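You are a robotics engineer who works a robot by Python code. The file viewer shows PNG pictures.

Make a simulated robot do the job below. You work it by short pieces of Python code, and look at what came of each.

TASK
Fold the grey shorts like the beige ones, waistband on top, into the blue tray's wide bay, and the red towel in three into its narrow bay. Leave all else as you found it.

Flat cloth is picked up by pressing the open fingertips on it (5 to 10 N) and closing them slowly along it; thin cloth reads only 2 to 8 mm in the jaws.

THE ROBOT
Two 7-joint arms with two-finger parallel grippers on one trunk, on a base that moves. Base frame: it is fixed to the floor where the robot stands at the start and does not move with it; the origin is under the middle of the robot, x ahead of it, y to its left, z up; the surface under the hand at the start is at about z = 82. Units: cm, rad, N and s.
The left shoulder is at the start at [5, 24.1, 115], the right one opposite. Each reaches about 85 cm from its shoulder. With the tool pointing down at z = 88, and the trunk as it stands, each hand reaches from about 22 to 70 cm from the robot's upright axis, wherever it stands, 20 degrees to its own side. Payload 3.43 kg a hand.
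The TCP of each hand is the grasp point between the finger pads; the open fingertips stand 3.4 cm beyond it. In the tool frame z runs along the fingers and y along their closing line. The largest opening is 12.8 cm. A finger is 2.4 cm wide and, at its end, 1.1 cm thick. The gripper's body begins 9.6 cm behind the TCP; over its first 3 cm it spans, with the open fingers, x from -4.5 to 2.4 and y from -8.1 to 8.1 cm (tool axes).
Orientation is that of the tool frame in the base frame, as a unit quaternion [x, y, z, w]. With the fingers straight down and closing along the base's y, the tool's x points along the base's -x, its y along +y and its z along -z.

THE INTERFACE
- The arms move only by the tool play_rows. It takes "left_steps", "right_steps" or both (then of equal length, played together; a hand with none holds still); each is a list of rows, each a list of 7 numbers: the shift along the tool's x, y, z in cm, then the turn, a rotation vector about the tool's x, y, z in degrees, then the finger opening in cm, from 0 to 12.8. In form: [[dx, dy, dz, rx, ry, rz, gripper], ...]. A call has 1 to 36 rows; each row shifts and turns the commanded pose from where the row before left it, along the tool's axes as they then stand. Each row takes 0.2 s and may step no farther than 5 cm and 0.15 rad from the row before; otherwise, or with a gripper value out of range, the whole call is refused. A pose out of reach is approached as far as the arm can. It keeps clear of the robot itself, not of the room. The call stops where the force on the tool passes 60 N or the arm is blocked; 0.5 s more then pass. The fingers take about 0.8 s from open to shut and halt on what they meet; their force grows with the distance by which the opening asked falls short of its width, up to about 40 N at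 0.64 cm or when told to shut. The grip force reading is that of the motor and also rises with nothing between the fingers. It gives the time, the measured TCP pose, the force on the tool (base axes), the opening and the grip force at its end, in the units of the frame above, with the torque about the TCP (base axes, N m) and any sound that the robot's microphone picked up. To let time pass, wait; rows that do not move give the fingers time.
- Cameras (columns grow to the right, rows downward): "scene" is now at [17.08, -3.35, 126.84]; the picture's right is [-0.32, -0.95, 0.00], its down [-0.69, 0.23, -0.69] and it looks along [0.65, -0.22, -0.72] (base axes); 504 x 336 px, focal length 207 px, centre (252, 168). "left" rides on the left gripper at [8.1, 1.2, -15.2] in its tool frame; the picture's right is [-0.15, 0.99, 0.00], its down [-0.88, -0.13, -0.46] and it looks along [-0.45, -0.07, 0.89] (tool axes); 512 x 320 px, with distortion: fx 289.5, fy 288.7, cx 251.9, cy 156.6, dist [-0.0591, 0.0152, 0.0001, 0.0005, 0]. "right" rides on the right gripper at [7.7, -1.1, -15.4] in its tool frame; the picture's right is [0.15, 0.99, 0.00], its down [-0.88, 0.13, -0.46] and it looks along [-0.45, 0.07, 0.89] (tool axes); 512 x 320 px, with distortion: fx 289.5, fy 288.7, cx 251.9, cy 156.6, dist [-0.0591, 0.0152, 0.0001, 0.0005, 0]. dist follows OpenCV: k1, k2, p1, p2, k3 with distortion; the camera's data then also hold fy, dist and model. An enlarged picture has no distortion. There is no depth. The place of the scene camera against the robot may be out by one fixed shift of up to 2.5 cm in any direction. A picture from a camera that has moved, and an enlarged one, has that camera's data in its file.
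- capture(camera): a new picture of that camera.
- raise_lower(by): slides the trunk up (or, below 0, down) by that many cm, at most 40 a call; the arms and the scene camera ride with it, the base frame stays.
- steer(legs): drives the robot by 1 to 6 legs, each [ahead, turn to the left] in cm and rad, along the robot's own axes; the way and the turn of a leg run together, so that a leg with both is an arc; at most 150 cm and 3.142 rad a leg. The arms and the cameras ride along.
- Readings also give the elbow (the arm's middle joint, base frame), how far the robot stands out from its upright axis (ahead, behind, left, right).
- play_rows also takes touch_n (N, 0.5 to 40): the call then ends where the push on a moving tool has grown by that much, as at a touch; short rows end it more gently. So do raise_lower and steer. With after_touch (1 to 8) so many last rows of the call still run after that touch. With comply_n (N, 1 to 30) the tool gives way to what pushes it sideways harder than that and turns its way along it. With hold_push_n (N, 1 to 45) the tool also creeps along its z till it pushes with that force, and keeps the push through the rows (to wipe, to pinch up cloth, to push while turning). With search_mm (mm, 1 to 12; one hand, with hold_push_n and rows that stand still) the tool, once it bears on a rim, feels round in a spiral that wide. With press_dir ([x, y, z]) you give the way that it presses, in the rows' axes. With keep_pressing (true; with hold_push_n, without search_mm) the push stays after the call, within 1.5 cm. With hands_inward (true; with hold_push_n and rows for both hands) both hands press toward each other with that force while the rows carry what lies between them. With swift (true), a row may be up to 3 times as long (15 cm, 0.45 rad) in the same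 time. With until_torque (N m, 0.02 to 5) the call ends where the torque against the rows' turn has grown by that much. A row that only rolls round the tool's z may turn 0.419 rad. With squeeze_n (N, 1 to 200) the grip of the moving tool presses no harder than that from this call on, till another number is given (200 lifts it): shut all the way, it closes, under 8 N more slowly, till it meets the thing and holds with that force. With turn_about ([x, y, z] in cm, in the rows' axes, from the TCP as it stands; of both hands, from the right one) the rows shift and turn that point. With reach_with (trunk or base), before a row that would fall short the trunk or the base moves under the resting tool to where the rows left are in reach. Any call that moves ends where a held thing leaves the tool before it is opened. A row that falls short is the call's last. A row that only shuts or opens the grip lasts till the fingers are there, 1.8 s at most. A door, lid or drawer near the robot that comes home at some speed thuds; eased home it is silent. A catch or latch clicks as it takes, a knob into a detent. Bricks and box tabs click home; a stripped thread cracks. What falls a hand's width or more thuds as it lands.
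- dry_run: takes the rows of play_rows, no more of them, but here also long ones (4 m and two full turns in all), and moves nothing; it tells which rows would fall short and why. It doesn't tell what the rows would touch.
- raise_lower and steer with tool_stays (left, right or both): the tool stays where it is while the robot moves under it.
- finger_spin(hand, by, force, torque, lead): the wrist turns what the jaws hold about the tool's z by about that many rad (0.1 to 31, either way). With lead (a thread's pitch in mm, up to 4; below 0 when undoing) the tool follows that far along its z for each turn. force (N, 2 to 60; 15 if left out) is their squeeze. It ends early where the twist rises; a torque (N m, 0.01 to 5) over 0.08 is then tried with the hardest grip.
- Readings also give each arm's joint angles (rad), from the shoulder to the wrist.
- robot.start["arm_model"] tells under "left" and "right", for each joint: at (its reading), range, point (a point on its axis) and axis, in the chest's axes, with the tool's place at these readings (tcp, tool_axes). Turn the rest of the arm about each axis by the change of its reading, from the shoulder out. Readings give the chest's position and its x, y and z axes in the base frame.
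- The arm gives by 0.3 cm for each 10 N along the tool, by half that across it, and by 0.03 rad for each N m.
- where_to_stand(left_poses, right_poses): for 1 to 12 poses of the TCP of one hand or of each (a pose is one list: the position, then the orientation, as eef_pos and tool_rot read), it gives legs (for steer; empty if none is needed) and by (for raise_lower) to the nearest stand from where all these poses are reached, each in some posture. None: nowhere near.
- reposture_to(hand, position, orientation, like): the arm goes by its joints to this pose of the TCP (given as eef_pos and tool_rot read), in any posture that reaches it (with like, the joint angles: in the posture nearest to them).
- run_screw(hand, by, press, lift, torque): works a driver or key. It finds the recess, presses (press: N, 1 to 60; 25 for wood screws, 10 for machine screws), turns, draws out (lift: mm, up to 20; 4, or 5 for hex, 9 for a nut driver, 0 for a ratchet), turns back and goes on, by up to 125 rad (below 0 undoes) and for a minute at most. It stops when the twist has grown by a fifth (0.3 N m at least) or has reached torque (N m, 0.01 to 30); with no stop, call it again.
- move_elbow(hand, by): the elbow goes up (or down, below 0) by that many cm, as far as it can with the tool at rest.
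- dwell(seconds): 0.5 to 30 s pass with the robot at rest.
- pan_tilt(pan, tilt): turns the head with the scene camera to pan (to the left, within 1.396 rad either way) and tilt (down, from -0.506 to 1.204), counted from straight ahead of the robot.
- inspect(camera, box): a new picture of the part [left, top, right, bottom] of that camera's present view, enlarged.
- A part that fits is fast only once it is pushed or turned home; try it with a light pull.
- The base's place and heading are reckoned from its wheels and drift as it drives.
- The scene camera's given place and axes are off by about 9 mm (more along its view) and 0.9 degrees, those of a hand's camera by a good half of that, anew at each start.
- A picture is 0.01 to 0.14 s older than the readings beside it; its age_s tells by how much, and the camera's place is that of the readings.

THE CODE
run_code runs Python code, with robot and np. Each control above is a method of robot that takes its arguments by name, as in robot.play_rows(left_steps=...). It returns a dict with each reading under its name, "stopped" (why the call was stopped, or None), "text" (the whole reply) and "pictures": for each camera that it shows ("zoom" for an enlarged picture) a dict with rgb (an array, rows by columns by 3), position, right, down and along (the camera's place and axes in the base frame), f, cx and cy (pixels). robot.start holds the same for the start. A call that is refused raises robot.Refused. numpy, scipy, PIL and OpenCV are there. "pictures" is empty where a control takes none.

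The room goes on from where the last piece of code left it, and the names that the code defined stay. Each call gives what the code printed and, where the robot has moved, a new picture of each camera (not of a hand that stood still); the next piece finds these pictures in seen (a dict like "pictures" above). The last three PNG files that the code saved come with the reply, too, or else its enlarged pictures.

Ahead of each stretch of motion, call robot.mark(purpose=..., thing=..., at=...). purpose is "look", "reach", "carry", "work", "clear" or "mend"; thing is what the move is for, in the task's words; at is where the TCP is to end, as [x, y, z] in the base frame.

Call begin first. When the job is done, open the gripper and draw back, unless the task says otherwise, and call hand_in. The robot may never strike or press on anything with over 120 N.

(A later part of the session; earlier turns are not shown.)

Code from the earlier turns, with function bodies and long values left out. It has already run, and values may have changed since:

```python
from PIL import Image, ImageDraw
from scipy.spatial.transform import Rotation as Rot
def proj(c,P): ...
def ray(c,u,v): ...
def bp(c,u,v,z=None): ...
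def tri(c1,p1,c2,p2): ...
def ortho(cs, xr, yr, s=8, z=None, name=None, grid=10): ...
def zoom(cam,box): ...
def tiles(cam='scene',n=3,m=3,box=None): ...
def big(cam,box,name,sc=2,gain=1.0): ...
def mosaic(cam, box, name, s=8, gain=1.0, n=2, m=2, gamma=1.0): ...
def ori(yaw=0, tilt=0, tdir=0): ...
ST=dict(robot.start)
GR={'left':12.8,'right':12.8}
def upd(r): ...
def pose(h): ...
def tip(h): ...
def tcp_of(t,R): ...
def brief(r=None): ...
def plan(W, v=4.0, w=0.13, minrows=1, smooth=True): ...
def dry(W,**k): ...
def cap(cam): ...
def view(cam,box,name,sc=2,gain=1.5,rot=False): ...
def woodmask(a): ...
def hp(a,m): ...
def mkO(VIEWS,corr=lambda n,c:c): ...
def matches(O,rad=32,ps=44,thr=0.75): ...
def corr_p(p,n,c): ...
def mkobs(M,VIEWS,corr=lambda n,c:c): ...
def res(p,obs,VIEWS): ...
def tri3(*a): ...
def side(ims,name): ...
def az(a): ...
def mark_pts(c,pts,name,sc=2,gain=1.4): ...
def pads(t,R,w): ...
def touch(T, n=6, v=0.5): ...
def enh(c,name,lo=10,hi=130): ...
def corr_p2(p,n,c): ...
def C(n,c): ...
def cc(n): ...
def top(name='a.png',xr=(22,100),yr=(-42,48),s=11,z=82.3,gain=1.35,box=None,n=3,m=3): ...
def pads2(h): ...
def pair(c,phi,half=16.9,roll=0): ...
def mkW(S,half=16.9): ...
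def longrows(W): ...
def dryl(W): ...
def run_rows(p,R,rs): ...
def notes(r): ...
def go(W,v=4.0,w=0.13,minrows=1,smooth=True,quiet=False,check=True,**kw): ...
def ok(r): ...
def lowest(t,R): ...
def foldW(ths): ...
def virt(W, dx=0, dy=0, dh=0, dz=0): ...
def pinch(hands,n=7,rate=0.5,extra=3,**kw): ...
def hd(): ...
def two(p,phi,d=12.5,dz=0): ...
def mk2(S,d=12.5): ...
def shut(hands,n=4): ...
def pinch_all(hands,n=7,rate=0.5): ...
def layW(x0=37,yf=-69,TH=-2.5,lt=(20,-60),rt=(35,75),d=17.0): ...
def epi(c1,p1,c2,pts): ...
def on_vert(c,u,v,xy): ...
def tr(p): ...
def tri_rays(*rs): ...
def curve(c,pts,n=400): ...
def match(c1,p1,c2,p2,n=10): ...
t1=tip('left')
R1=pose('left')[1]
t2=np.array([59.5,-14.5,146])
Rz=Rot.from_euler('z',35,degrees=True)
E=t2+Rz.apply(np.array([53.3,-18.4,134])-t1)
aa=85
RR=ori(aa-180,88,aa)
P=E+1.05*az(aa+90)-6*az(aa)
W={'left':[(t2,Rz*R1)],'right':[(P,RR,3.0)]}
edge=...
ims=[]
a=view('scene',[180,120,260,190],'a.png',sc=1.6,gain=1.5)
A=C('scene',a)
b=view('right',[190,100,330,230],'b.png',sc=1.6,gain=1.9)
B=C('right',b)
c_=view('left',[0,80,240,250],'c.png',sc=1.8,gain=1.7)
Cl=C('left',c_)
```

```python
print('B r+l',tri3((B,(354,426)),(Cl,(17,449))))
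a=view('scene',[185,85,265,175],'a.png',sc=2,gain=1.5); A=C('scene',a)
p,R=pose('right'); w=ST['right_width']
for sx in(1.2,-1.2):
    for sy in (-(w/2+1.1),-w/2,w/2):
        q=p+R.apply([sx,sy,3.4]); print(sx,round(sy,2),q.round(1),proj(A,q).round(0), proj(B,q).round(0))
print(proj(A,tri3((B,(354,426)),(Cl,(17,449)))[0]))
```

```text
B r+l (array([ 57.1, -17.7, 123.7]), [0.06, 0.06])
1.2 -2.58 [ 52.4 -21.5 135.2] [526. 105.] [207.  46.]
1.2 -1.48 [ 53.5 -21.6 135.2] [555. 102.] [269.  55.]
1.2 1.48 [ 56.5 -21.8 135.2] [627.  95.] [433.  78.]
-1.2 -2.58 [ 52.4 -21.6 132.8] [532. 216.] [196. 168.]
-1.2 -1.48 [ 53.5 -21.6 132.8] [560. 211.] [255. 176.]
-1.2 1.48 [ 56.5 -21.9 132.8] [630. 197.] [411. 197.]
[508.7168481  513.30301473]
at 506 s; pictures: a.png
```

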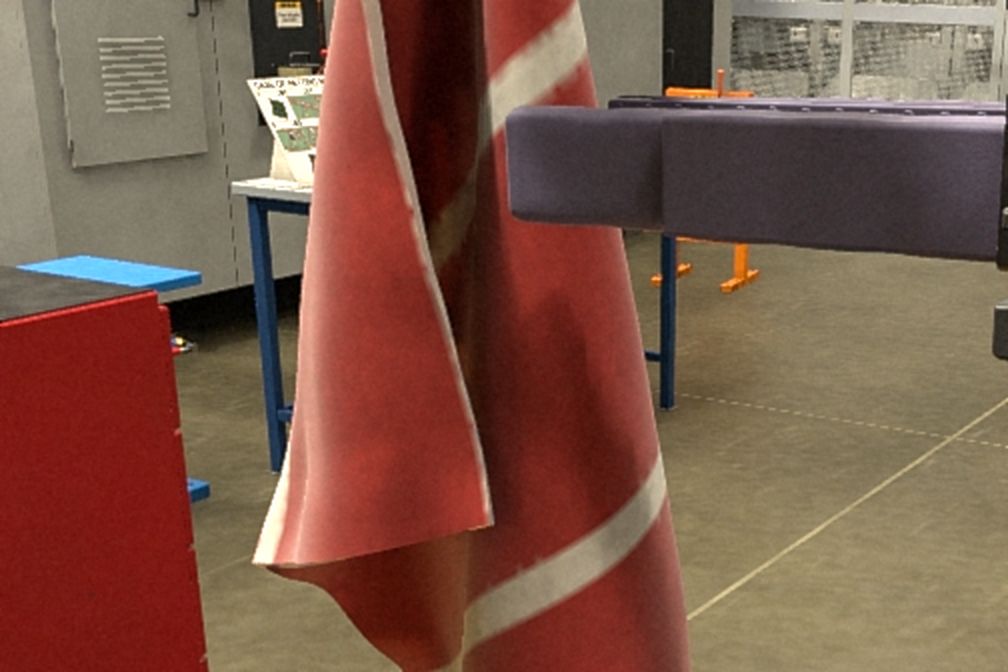

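```python
R2=ori(-92,88,88)
r=go({'right':[((55.45,-17.5,132.5),ori(-94,88,86),3.0),((55.75,-14.9,130),R2,3.0),((55.95,-14.7,125.2),R2,3.0)]},v=1.3,w=0.07)
r=upd(robot.dwell(seconds=0.8))
a=view('scene',[185,110,265,190],'a.png',sc=1.6,gain=1.5); A=C('scene',a)
b=view('right',[170,50,330,190],'b.png',sc=1.6,gain=1.9); B=C('right',b)
```

```text
t 508.3 stopped: None base [3.6, -49.57, 0.452] chest [3.69, -49.36, 122.3]
  left tip [ 59.5 -14.5 146. ] z [ 0.91  0.36 -0.18] y [ 0.2  -0.01  0.98] F [-3.5, -1.5, 2.9] w 0.4 gf 12.7 q [2.17, 0.41, -1.43, 1.52, 0.88, -1.29, -0.53]
  right tip [ 56.  -14.7 125.3] z [ 0.04  1.   -0.03] y [ 1.   -0.04  0.  ] F [1.9, -1.0, 4.2] w 2.96 gf 0.0 q [1.64, 0.59, -1.54, 1.6, -0.87, 0.11, -0.64]
  > right joints allow a turn about the tool's z of: [5.585, -2.618]
at 510 s; pictures: scene, right, a.png, b.png
```

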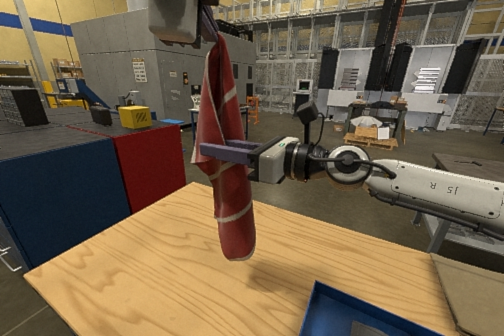

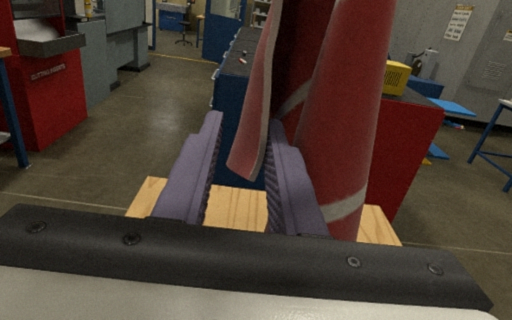

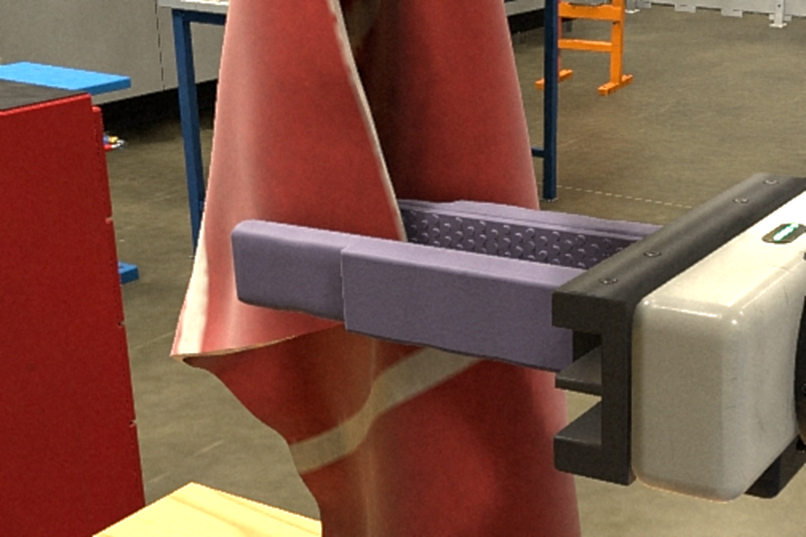

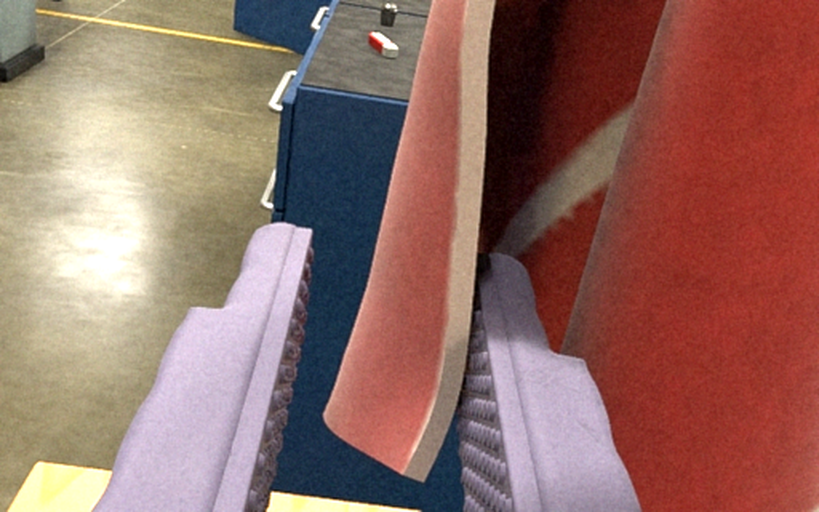

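```python
r=upd(robot.play_rows(right_steps=[[0,0,0,0,0,0,0]])); GR['right']=0.0; brief(r)
H=hd(); ch=np.array([*ST['chest position'][:2],0])
def rel(x,y,z): return np.array([*ST['chest position'][:2],0])+Rot.from_euler('z',hd(),degrees=True).apply([x,y,z])
W={'left':[(rel(58,9,144.5),ori(H-60,72,H-25)),(rel(50,10.5,142),ori(H-10,62,H-50))],
   'right':[(rel(57,-5,131),ori(H-105,80,H+40)),(rel(50,-10.8,142),ori(H-90,68,H+15))]}
dry(W)
print(Rot.from_euler('z',-H,degrees=True).apply(tip('left')-ch),Rot.from_euler('z',-H,degrees=True).apply(tip('right')-ch))
```

```text
t 510.3 stopped: None base [3.6, -49.57, 0.452] chest [3.69, -49.35, 122.3]
  left tip [ 59.5 -14.5 146. ] z [ 0.91  0.36 -0.18] y [ 0.2  -0.01  0.98] F [-3.4, -1.6, 2.9] w 0.4 gf 12.2 q [2.17, 0.41, -1.43, 1.52, 0.88, -1.29, -0.53]
  right tip [ 56.  -14.7 125.3] z [ 0.04  1.   -0.03] y [ 1.   -0.04  0.  ] F [2.0, -1.0, 4.1] w 0.32 gf 39.8 q [1.64, 0.59, -1.54, 1.6, -0.87, 0.11, -0.64]
  > right joints allow a turn about the tool's z of: [5.585, -2.618]
18 rows: every row is in reach
[ 65.46199098   6.83492423 146.03255862] [ 62.21355565   8.21269199 125.26819973]
at 511 s; pictures: scene, right
```

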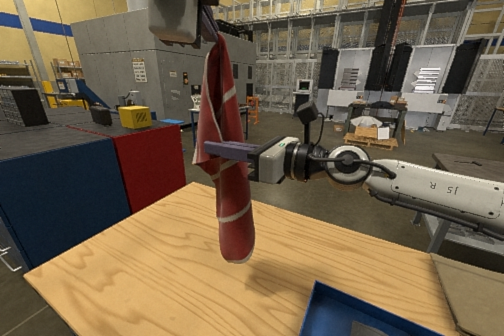

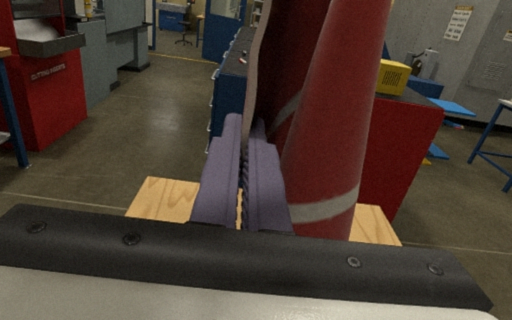

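```python
W={'left':[(rel(58.5,9,144.5),ori(H-60,72,H-25)),(rel(50,10.5,142),ori(H-10,62,H-50))],
   'right':[(rel(55,-5,131),ori(H-105,80,H+40)),(rel(50,-10.8,142),ori(H-90,68,H+15))]}
robot.mark(purpose='work',thing='red towel',at=[float(x) for x in tcp_of(*W['right'][-1])])
r=go(W,v=2.4,w=0.10)
cs=cc('scene')
a=view('scene',[110,0,400,336],'a.png',sc=2,gain=1.4)
```

```text
t 518.2 stopped: None base [3.6, -49.57, 0.452] chest [3.69, -49.36, 122.28]
  left tip [ 43.9 -17.9 142. ] z [ 0.8  -0.36 -0.48] y [ 0.03  0.83 -0.56] F [0.1, -1.1, 2.6] w 0.36 gf 11.1 q [1.92, 0.8, -0.89, 1.65, 1.79, -1.39, 0.89]
  right tip [ 53.4 -37.1 142. ] z [ 0.7   0.61 -0.38] y [0.45 0.04 0.89] F [0.5, 1.9, 2.2] w 0.32 gf 40.0 q [2.14, 0.71, -1.09, 1.97, -1.86, 1.57, -0.29]
  > left joints allow a turn about the tool's z of: [3.84, -2.094]
  > right joints allow a turn about the tool's z of: [3.491, -2.618]
at 520 s; pictures: scene, right, left, a.png
```

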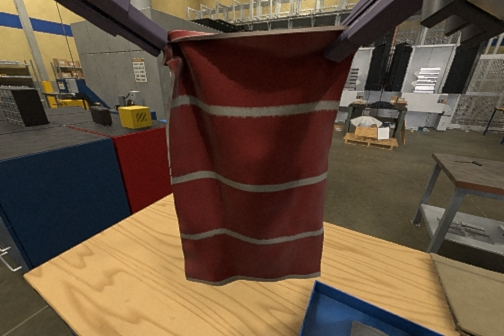

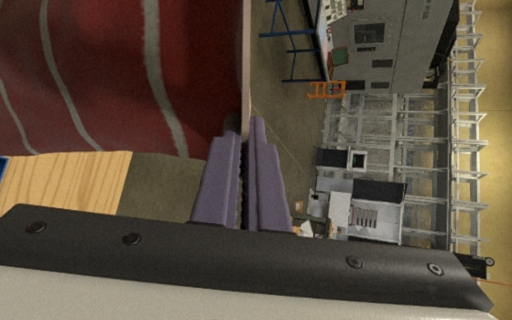

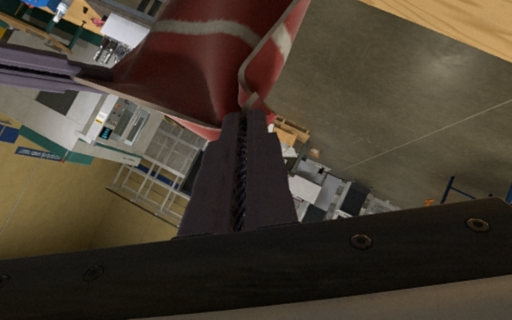

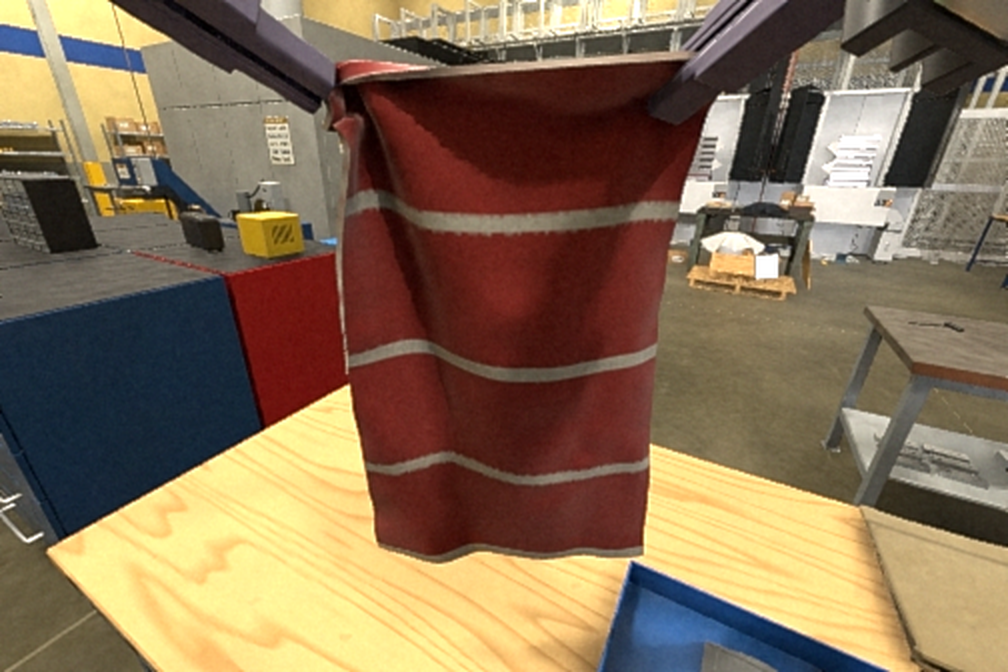

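```python
a=view('scene',[140,15,230,125],'a.png',sc=1.8,gain=2.0)
b=view('left',[170,0,340,150],'b.png',sc=1.8,gain=2.2)
c_=view('right',[0,0,300,190],'c.png',sc=1.8,gain=2.0)
cs=cc('scene')
def on_plane(c,u,v,p0,n):
    d=ray(c,u,v); o=c['position']; return o+d*np.dot(p0-o,n)/np.dot(d,n)
def torel(p): return Rot.from_euler('z',-hd(),degrees=True).apply(np.array(p)-[*ST['chest position'][:2],0]).round(1)
for n,p in [('s1L',(173,102)),('s1R',(338,105)),('s2L',(174,180)),('s2R',(328,176)),('s3L',(183,234)),('s3R',(324,233)),('bL',(188,280)),('bR',(321,276))]:
    print(n,torel(on_plane(cs,*p,rel(51.5,0,120),az(hd()))))
```

```text
s1L [ 51.5  11.2 135. ]
s1R [ 51.5 -12.8 135.1]
s2L [ 51.5  12.6 122.4]
s2R [ 51.5 -13.2 123.6]
s3L [ 51.5  12.3 111.1]
s3R [ 51.5 -14.5 111.7]
bL [51.5 12.6 98.8]
bR [ 51.5 -15.6 100.3]
at 522 s; pictures: a.png, b.png, c.png
```

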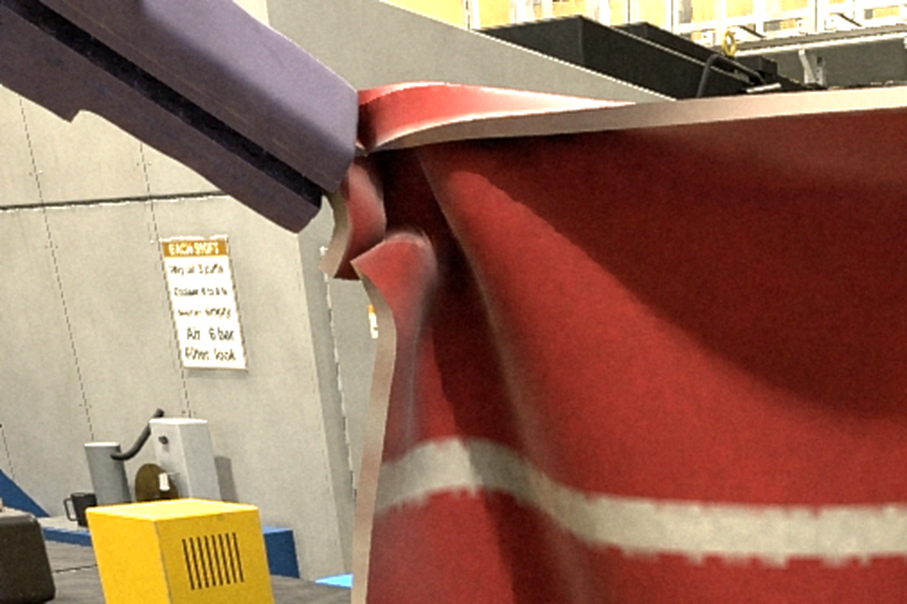

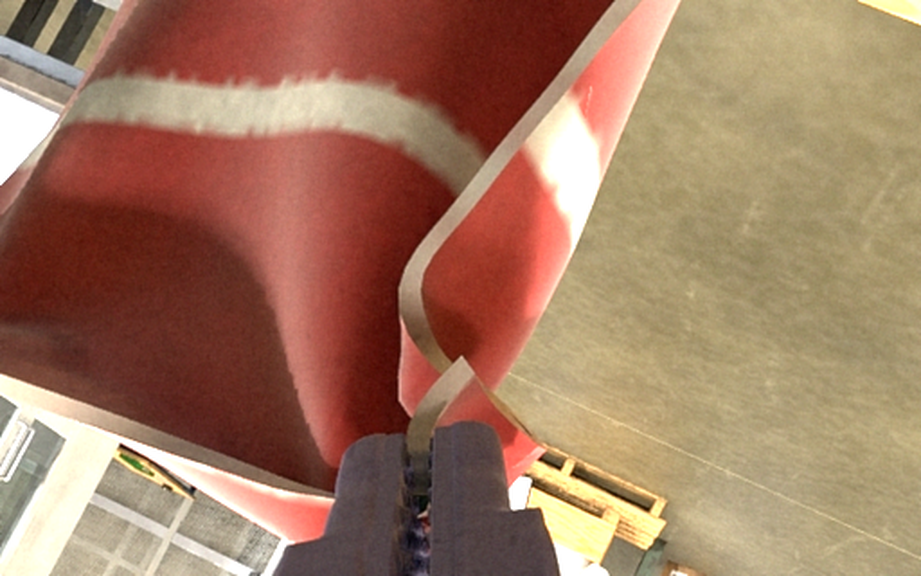

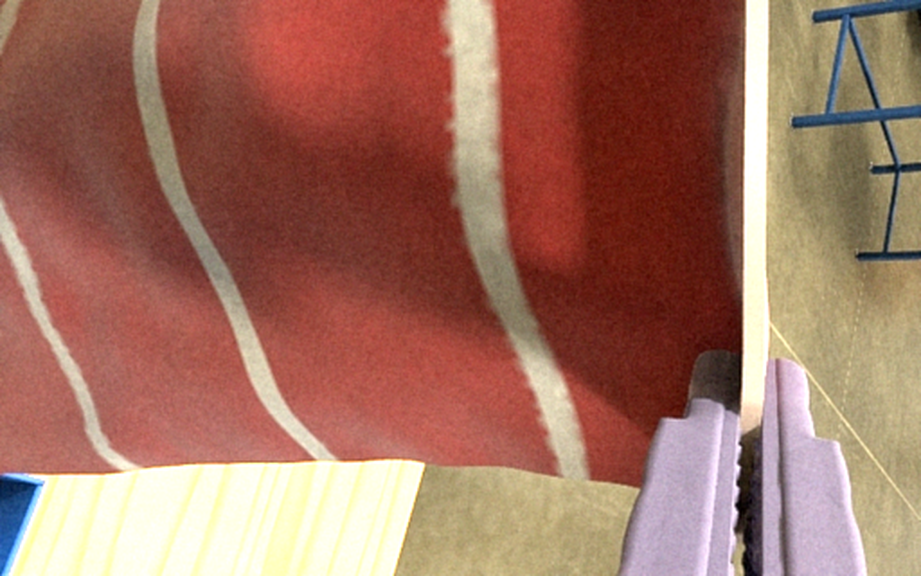

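```python
robot.mark(purpose='carry',thing='red towel',at=[53,-25,143])
r=upd(robot.steer(legs=[[-4,1.12],[37,0],[5,-1.571]])); brief(r)
r=upd(robot.pan_tilt(pan=0.0,tilt=0.80))
cs=cc('scene')
ts=top('a.png',xr=(22,100),yr=(-55,45),z=82.0,s=8)
```

```text
t 531.4 stopped: None base [5.45, -11.76, -0.048] chest [5.64, -11.46, 122.28]
  left tip [ 56.1  -3.2 142. ] z [ 0.53 -0.7  -0.47] y [ 0.43  0.7  -0.57] F [-1.0, -0.7, 2.6] w 0.32 gf 9.4 q [1.92, 0.8, -0.88, 1.65, 1.79, -1.38, 0.89]
  right tip [ 55.2 -24.6 141.9] z [ 0.91  0.2  -0.37] y [ 0.41 -0.18  0.9 ] F [1.4, 0.7, 0.4] w 0.32 gf 39.9 q [2.13, 0.71, -1.09, 1.97, -1.87, 1.57, -0.29]
at 534 s; pictures: scene, right, left, a.png
```

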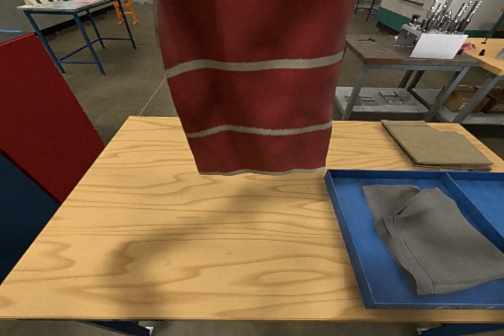

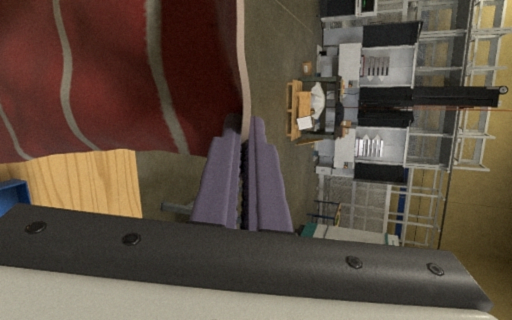

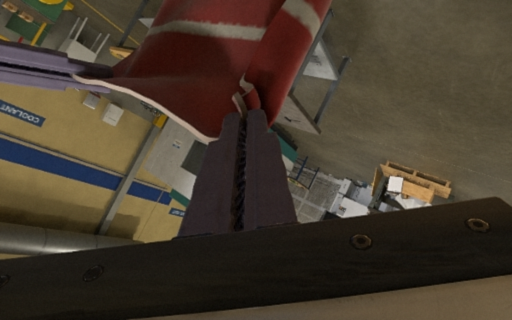

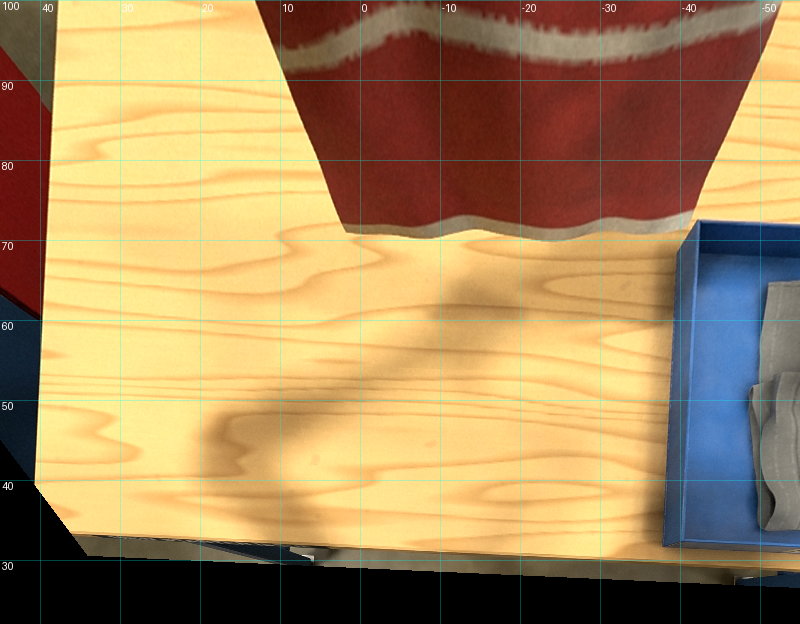

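```python
b=view('left',[170,20,340,160],'b.png',sc=1.8,gain=2.4)
c_=view('right',[170,0,330,170],'c.png',sc=1.5,gain=2.0)
print(hd())
```

```text
-2.6480928505072954
at 534 s; pictures: b.png, c.png
```

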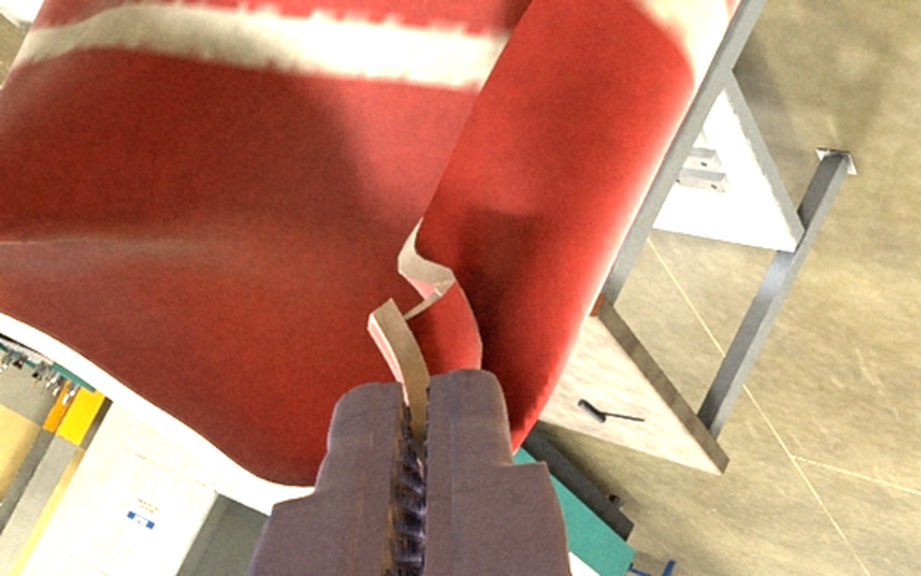

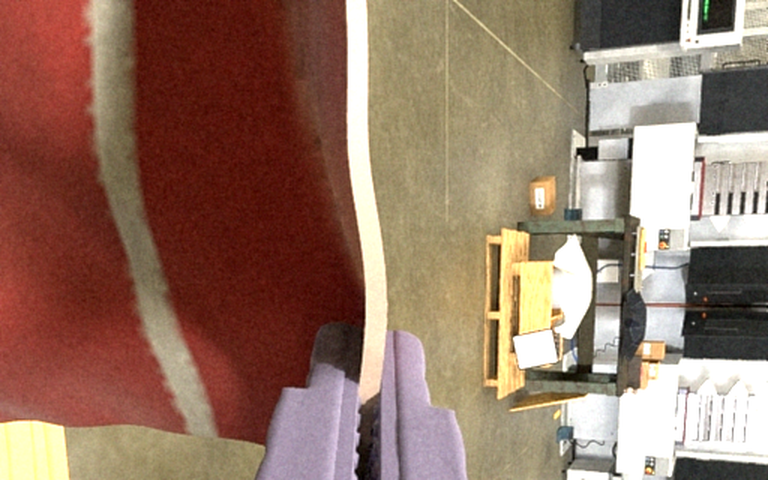

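```python
H=hd()
def LW(S,yc=-12.5,sep=22.3):
    # S: (x along heading at centre, z, Rleft, Rright)
    W={'left':[],'right':[]}
    for x,z,Rl,Rr in S:
        c=np.array([x,yc+(x-50)*np.tan(np.radians(H)),z])
        W['left'].append((c+sep/2*az(H+90),Rl)); W['right'].append((c-sep/2*az(H+90),Rr))
    return W
for x0 in (37,39,41):
  for lt,ld,rt,rd in [(50,-70,45,55),(40,-75,35,60),(58,-65,55,50)]:
    S=[((x0+55)/2,136,ori(H+15,60,H-60),ori(H-90,58,H+35)),
       (x0,127.5,ori(H+25,lt,H+ld),ori(H-90,rt,H+rd)),
       (x0+5,124,ori(H+25,lt,H+ld),ori(H-90,rt-5,H+rd)),
       (x0+20,111,ori(H+25,45,H-65),ori(H-90,35,H+45)),
       (x0+36,96,ori(H+20,42,H-60),ori(H-90,32,H+25))]
    rows=plan(LW(S),v=4,w=0.13)
    print(x0,lt,rt,len(rows['left_steps']),robot.dry_run(**rows)['text'][:200])
```

```text
37 50 45 20 every row is in reach
37 40 35 21 every row is in reach
37 58 55 20 every row is in reach
39 50 45 20 every row is in reach
39 40 35 21 every row is in reach
39 58 55 20 every row is in reach
41 50 45 20 every row is in reach
41 40 35 21 every row is in reach
41 58 55 19 every row is in reach
at 534 s; pictures: scene
```

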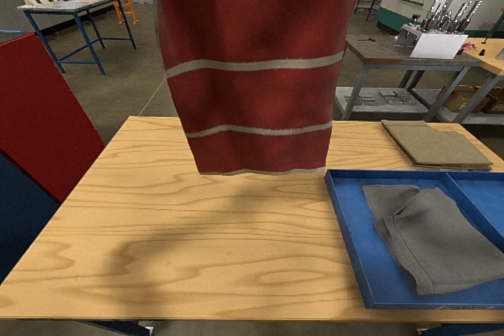

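```python
x0=37
for rt,rd in [(25,30),(30,35),(35,40),(45,55)]:
    S=[((x0+55)/2,136.5,ori(H+15,60,H-60),ori(H-90,(68+rt)/2,H+25)),
       (x0,128.5,ori(H+30,56,H-72),ori(H-90,rt,H+rd)),
       (x0+5,124,ori(H+30,54,H-72),ori(H-90,rt,H+rd)),
       (x0+20,111,ori(H+25,48,H-68),ori(H-90,25,H+30)),
       (x0+36,96,ori(H+20,42,H-60),ori(H-90,28,H+15))]
    t=robot.dry_run(**plan(LW(S),v=3,w=0.12))['text']; print(rt,rd,t[:200])
    if 'every row' in t: break
robot.mark(purpose='work',thing='red towel',at=[float(x) for x in tcp_of(*LW(S)['right'][-1])])
r=go(LW(S[:2]),v=1.8,w=0.08)
r=upd(robot.pan_tilt(pan=0.0,tilt=1.1))
b=view('left',[130,0,400,200],'b.png',sc=1.6,gain=2.2)
```

```text
25 30 every row is in reach
t 536.9 stopped: None base [5.45, -11.76, -0.049] chest [5.63, -11.49, 122.28]
  left tip [ 37.5  -0.8 128.5] z [ 0.22 -0.8  -0.56] y [-0.34  0.47 -0.81] F [0.6, -1.0, 2.3] w 0.28 gf 8.0 q [1.65, 1.34, -0.75, 2.24, 2.34, -1.24, 1.69]
  right tip [ 36.4 -23.  128.5] z [ 0.38  0.2  -0.9 ] y [ 0.93 -0.08  0.37] F [-1.5, 1.1, 1.5] w 0.32 gf 39.9 q [2.27, 0.69, -1.12, 2.03, -1.01, 1.79, -0.01]
  > left joints allow a turn about the tool's z of: [5.061, -1.396]
  > right joints allow a turn about the tool's z of: [3.316, -2.967]
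at 539 s; pictures: scene, right, left, b.png
```

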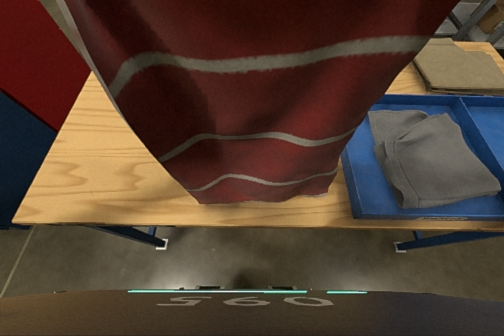

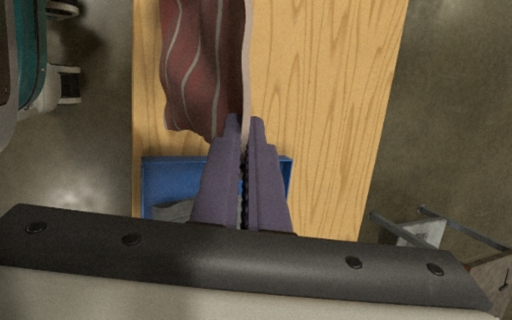

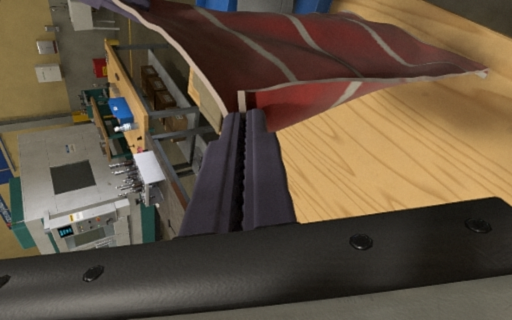

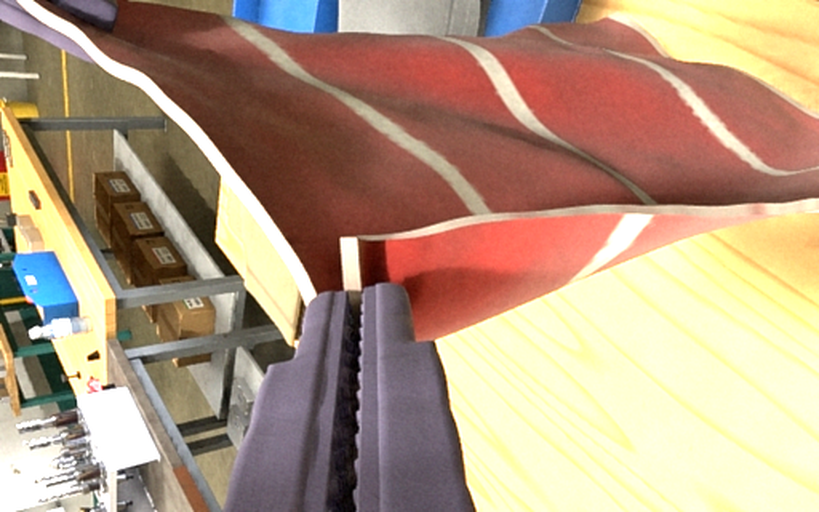

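```python
a=view('scene',[150,120,370,230],'a.png',sc=2,gain=1.9); A=C('scene',a)
b=view('right',[130,0,290,160],'b.png',sc=1.6,gain=2.0); B=C('right',b)
cs=cc('scene'); cl=cc('left'); cr=cc('right')
print('bL',tri3((cs,(200,203)),(cl,(488,72))))
print('bR',tri3((cs,(328,192)),(cr,(166,129))))
```

```text
bL (array([36.1, -1.8, 84.5]), [0.15, 0.15])
bR (array([ 36.5, -30.6,  87.8]), [0.03, 0.03])
at 539 s; pictures: a.png, b.png
```

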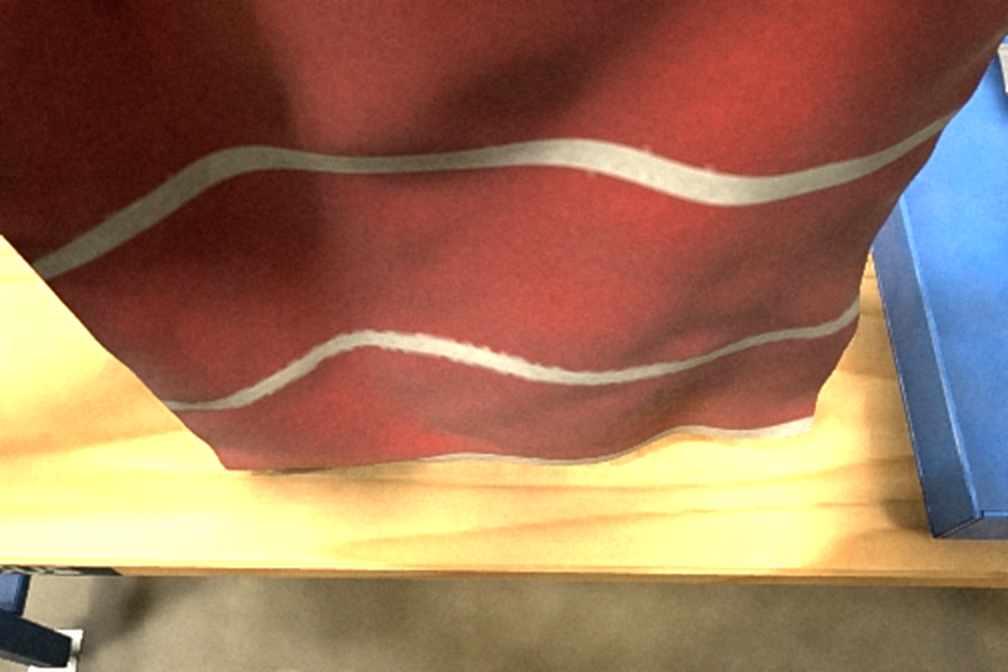

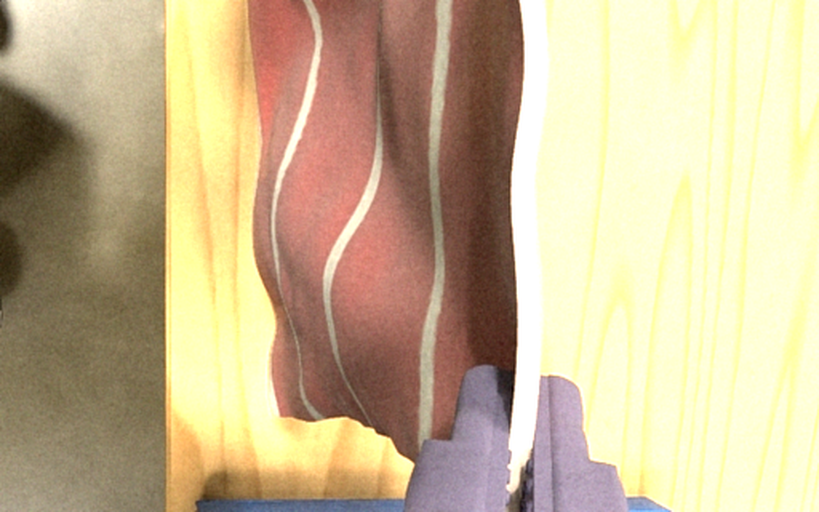

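```python
b=view('left',[370,0,512,110],'b.png',sc=1.8,gain=1.7); Cl=C('left',b)
a=view('scene',[185,175,275,215],'a.png',sc=2,gain=1.6); A=C('scene',a)
```

```text
at 539 s; pictures: b.png, a.png
```

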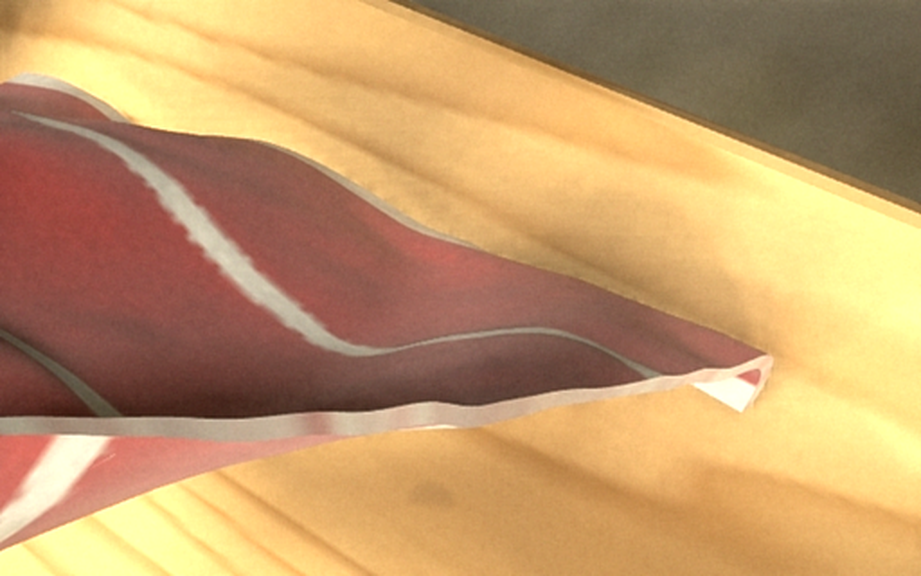

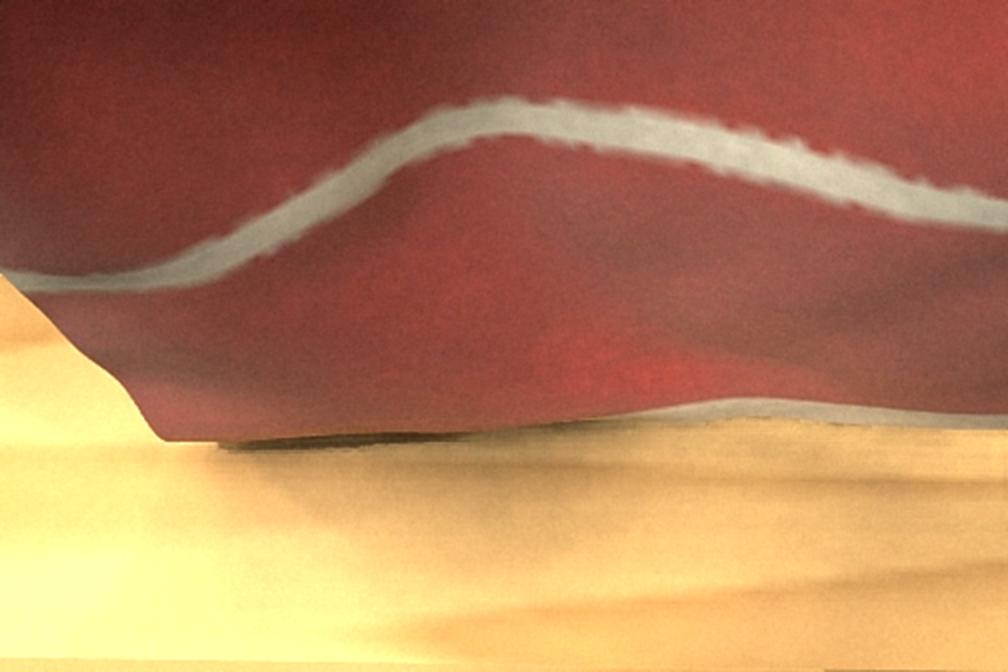

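```python
def LW(S,yc=-12.5,sep=22.3):
    W={'left':[],'right':[]}
    for x,z,lx,lz,Rl,Rr in S:
        c=np.array([x,yc+(x-50)*np.tan(np.radians(H)),z])
        W['left'].append((c+sep/2*az(H+90)+lx*az(H)+[0,0,lz],Rl)); W['right'].append((c-sep/2*az(H+90),Rr))
    return W
S=[(37.3,128.8,0,3.6,ori(H+30,56,H-72),ori(H-90,25,H+30)),
   (41.5,127,0,3.5,ori(H+28,54,H-72),ori(H-90,24,H+25)),
   (47,123.5,0.3,3.4,ori(H+25,50,H-72),ori(H-90,20,H+20)),
   (58,113.5,0.6,3.3,ori(H+20,38,H-68),ori(H-90,15,H+10))]
r=go(LW(S,sep=22.0),v=[1.2,1.6,2,2.2],w=0.08)
r=upd(robot.pan_tilt(pan=0.0,tilt=0.95))
ts=top('a.png',xr=(28,80),yr=(-40,15),z=82.4,s=14,gain=1.6)
```

```text
t 543.1 stopped: None base [5.44, -11.76, -0.048] chest [5.61, -11.47, 122.15]
  left tip [ 59.   -1.9 116.8] z [ 0.2  -0.58 -0.79] y [-0.23  0.75 -0.61] F [0.7, -0.7, 0.9] w 0.28 gf 8.0 q [1.6, 0.82, -1.1, 1.63, 1.85, -1.44, 1.22]
  right tip [ 57.5 -23.9 113.4] z [ 0.26  0.03 -0.97] y [ 0.97 -0.05  0.26] F [0.0, 0.2, 0.1] w 0.32 gf 39.9 q [1.9, 0.48, -1.47, 1.58, -1.48, 1.66, -0.47]
  > left joints allow a turn about the tool's z of: [4.189, -1.745]
  > right joints allow a turn about the tool's z of: [3.491, -2.443]
at 546 s; pictures: scene, right, left, a.png
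```

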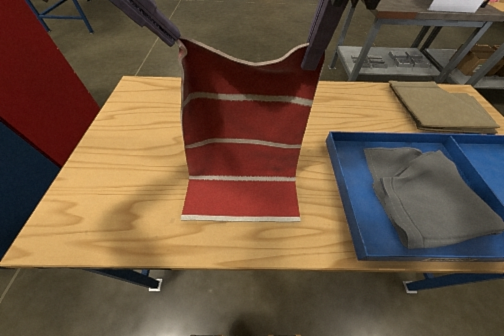

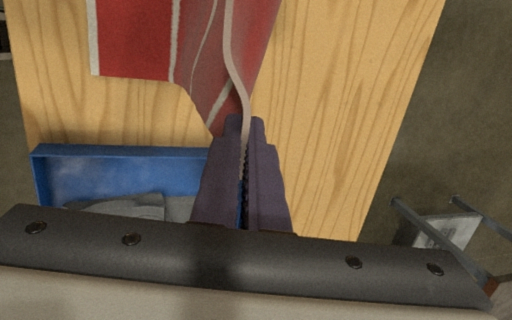

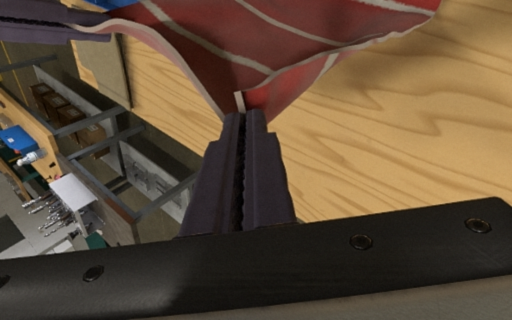

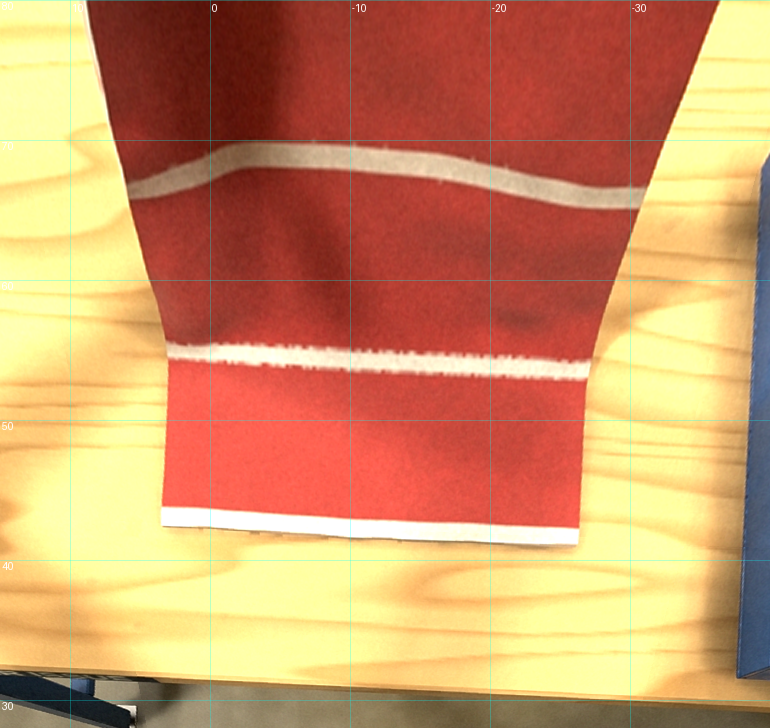

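```python
a=view('scene',[150,20,350,160],'a.png',sc=2,gain=1.9); A=C('scene',a)
b=view('left',[60,0,450,150],'b.png',sc=2,gain=1.8); Cl=C('left',b)
c_=view('right',[150,0,300,190],'c.png',sc=1.7,gain=1.8); B=C('right',c_)
```

```text
at 546 s; pictures: a.png, b.png, c.png
```

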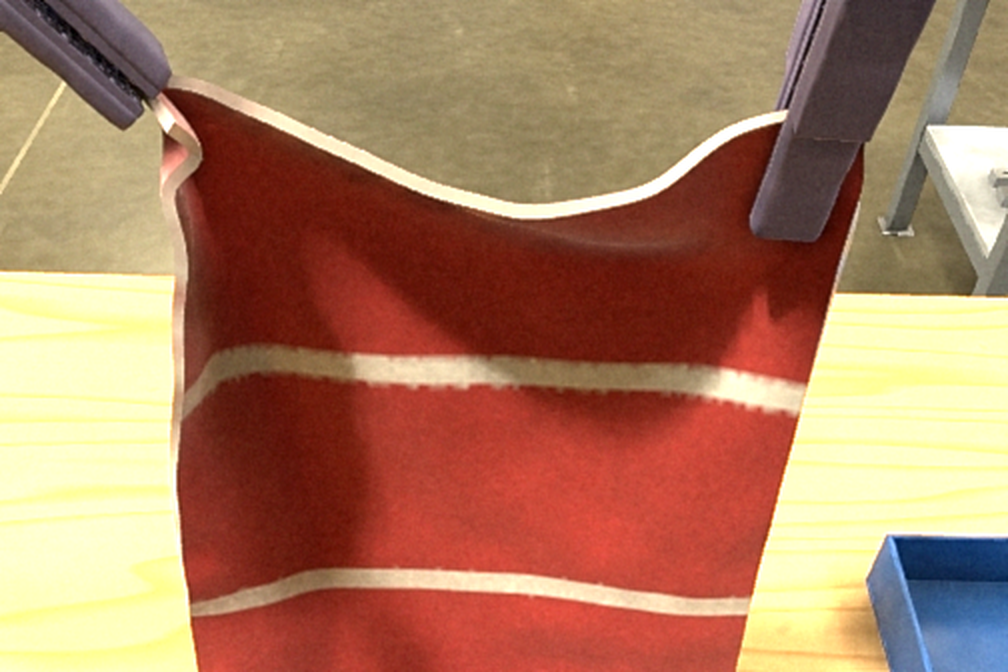

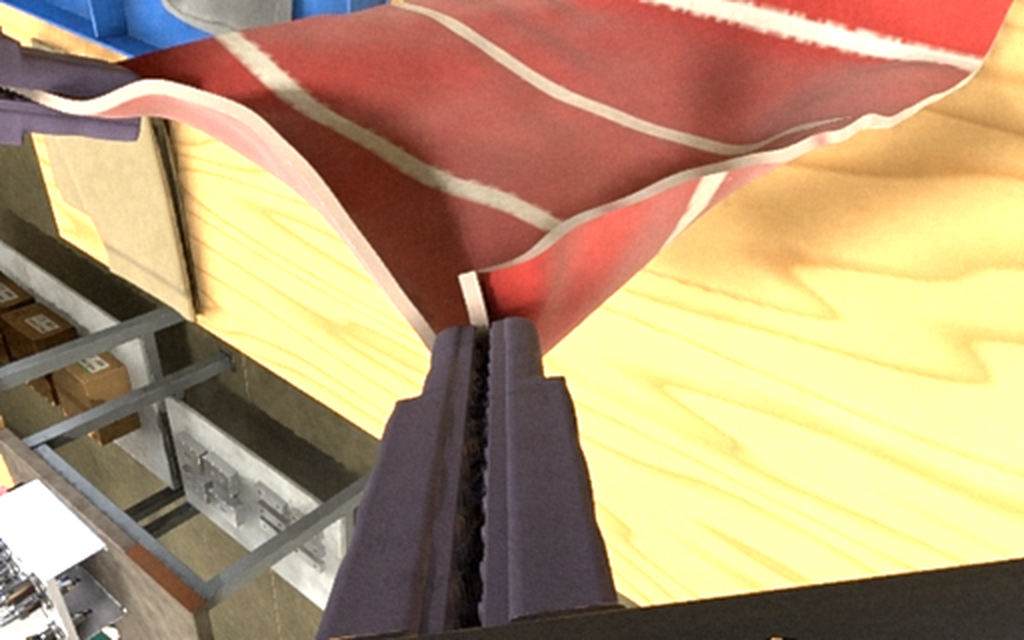

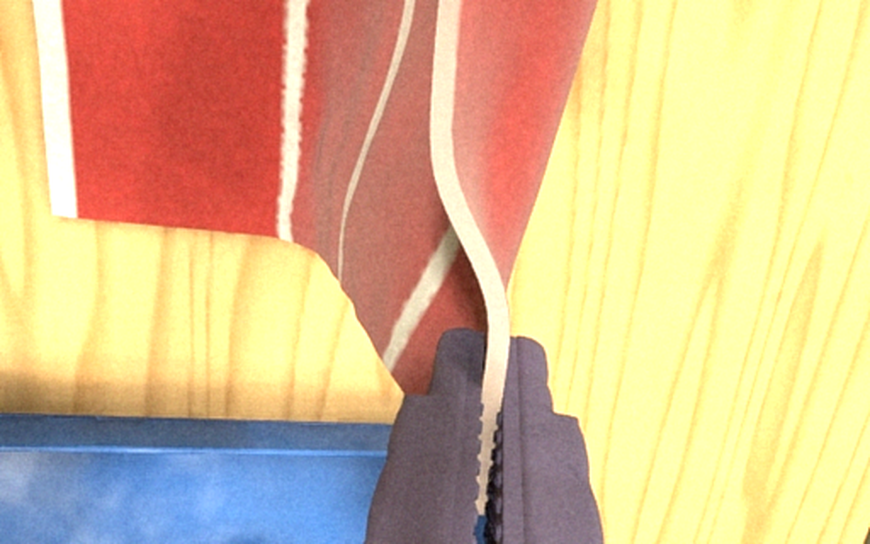

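```python
s2R=tri3((A,(748,606)),(B,(341,285)),(Cl,(398,3))); s3R=tri3((A,(803,400)),(B,(387,365)),(Cl,(228,35))); print(s2R,s3R)
s1R=bp(B,286,240,82.5); s0R=bp(B,52,215,82.4); print(s0R.round(1),s1R.round(1))
s3L=tri3((A,(180,412)),(Cl,(712,172))); cA=tri3((A,(170,130)),(Cl,(468,274))); print(s3L,cA)
cB=tri3((A,(863,140)),(B,(482,512))); print('B corner',cB, 'edge at finger',tri3((A,(788,116)),(B,(497,395))))
print(np.linalg.norm(s2R[0]-s3R[0]),np.linalg.norm(s3R[0]-cB[0]),np.linalg.norm(s3L[0]-cA[0]))
print(tip('left'),tip('right'))
```

```text
(array([ 55.3, -26.4,  94.5]), [0.1, 0.1, 0.07]) (array([ 55.9, -26. , 106.5]), [0.01, 0.04, 0.04])
[ 41.1 -26.3  82.4] [ 53.3 -27.   82.5]
(array([ 55.7,  -1. , 106.4]), [0.12, 0.12]) (array([ 56.6,  -3. , 116.5]), [0.05, 0.05])
B corner (array([ 56.8, -25.9, 116.2]), [0.19, 0.19]) edge at finger (array([ 56.7, -22.9, 116.9]), [0.05, 0.05])
12.021647141718976 9.742176348229385 10.335376142163375
[ 59.02963432  -1.88729474 116.74888033] [ 57.46559412 -23.89103611 113.44683346]
at 546 s; pictures: none, as the robot has not moved
```

```python
TA=-2.7; O=np.array([41.8,-11.4,0])
def uv(u,v,z): return O+u*az(TA)+v*az(TA+90)+[0,0,z]
WF={'left':[(uv(27,10.5,106.2),ori(TA+12,30,TA-40)),(uv(35.3,10.7,97.3),ori(TA+5,28,TA-5)),
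            (uv(27.5,10.8,93.5),ori(TA,20,TA+35)),(uv(20.8,11,88.8),ori(TA,24,TA+75)),(uv(17.0,10.8,84.8),ori(TA,24,TA+85))],
    'right':[(uv(26,-12.5,103.3),ori(TA-90,20,TA+10)),(uv(34.8,-12.5,94.6),ori(TA-90,28,TA+12)),
            (uv(28.2,-12.5,91.4),ori(TA-90,35,TA+18)),(uv(22.6,-12.5,87.5),ori(TA-90,45,TA+20)),(uv(19.4,-12.5,84.5),ori(TA-90,50,TA+18))]}
rows=plan(WF,v=2.0,w=0.1); print(len(rows['left_steps']),robot.dry_run(**rows)['text'])
print(lowest(*WF['right'][-1]),lowest(*WF['left'][-1]))
```

```text
25 right hand would fall short: row 25 (row 25: joint 5 at its end (1 is at the shoulder); short by 1.4 cm and 0.035 rad; another posture of the arm reaches the last pose; with reach_with the robot looks for a place from which the rows are in reach)
85.88972791361888 93.30898231965276
at 546 s; pictures: scene
```

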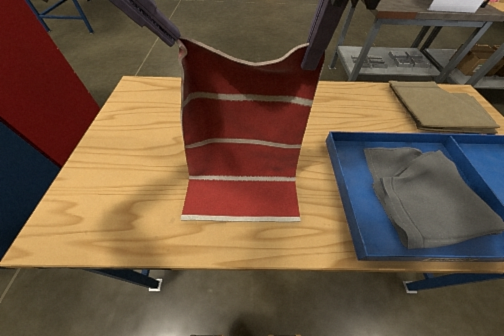

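```python
WF['right'][3]=(uv(22.6,-12.5,87.5),ori(TA-90,38,TA+20)); WF['right'][4]=(uv(19.2,-12.5,84.4),ori(TA-90,42,TA+18))
WF['right'][2]=(uv(28.2,-12.5,91.4),ori(TA-90,33,TA+18))
rows=plan(WF,v=2.0,w=0.1); print(len(rows['left_steps']),robot.dry_run(**rows)['text'])
r=go({h:w[:2] for h,w in WF.items()},v=2.0,w=0.08)
a=view('scene',[160,60,340,235],'a.png',sc=2,gain=1.7)
b=view('left',[130,0,450,200],'b.png',sc=1.6,gain=1.8)
```

```text
25 every row is in reach
t 548.8 stopped: None base [5.45, -11.76, -0.048] chest [5.62, -11.47, 122.37]
  left tip [77.6 -2.3 97.3] z [ 0.47 -0.06 -0.88] y [-0.02  1.   -0.08] F [-2.3, -0.6, 1.2] w 0.28 gf 8.7 q [1.51, 0.32, -1.49, 1.04, 1.18, -1.21, 0.87]
  right tip [ 75.9 -25.6  94.5] z [ 0.46  0.07 -0.89] y [ 0.89 -0.07  0.45] F [0.0, 0.3, 2.4] w 0.32 gf 40.2 q [1.53, 0.32, -1.63, 1.05, -1.84, 1.08, -0.75]
  > left joints allow a turn about the tool's z of: [3.84, -2.269]
  > right joints allow a turn about the tool's z of: [3.84, -2.269]
at 550 s; pictures: scene, right, left, a.png, b.png
```

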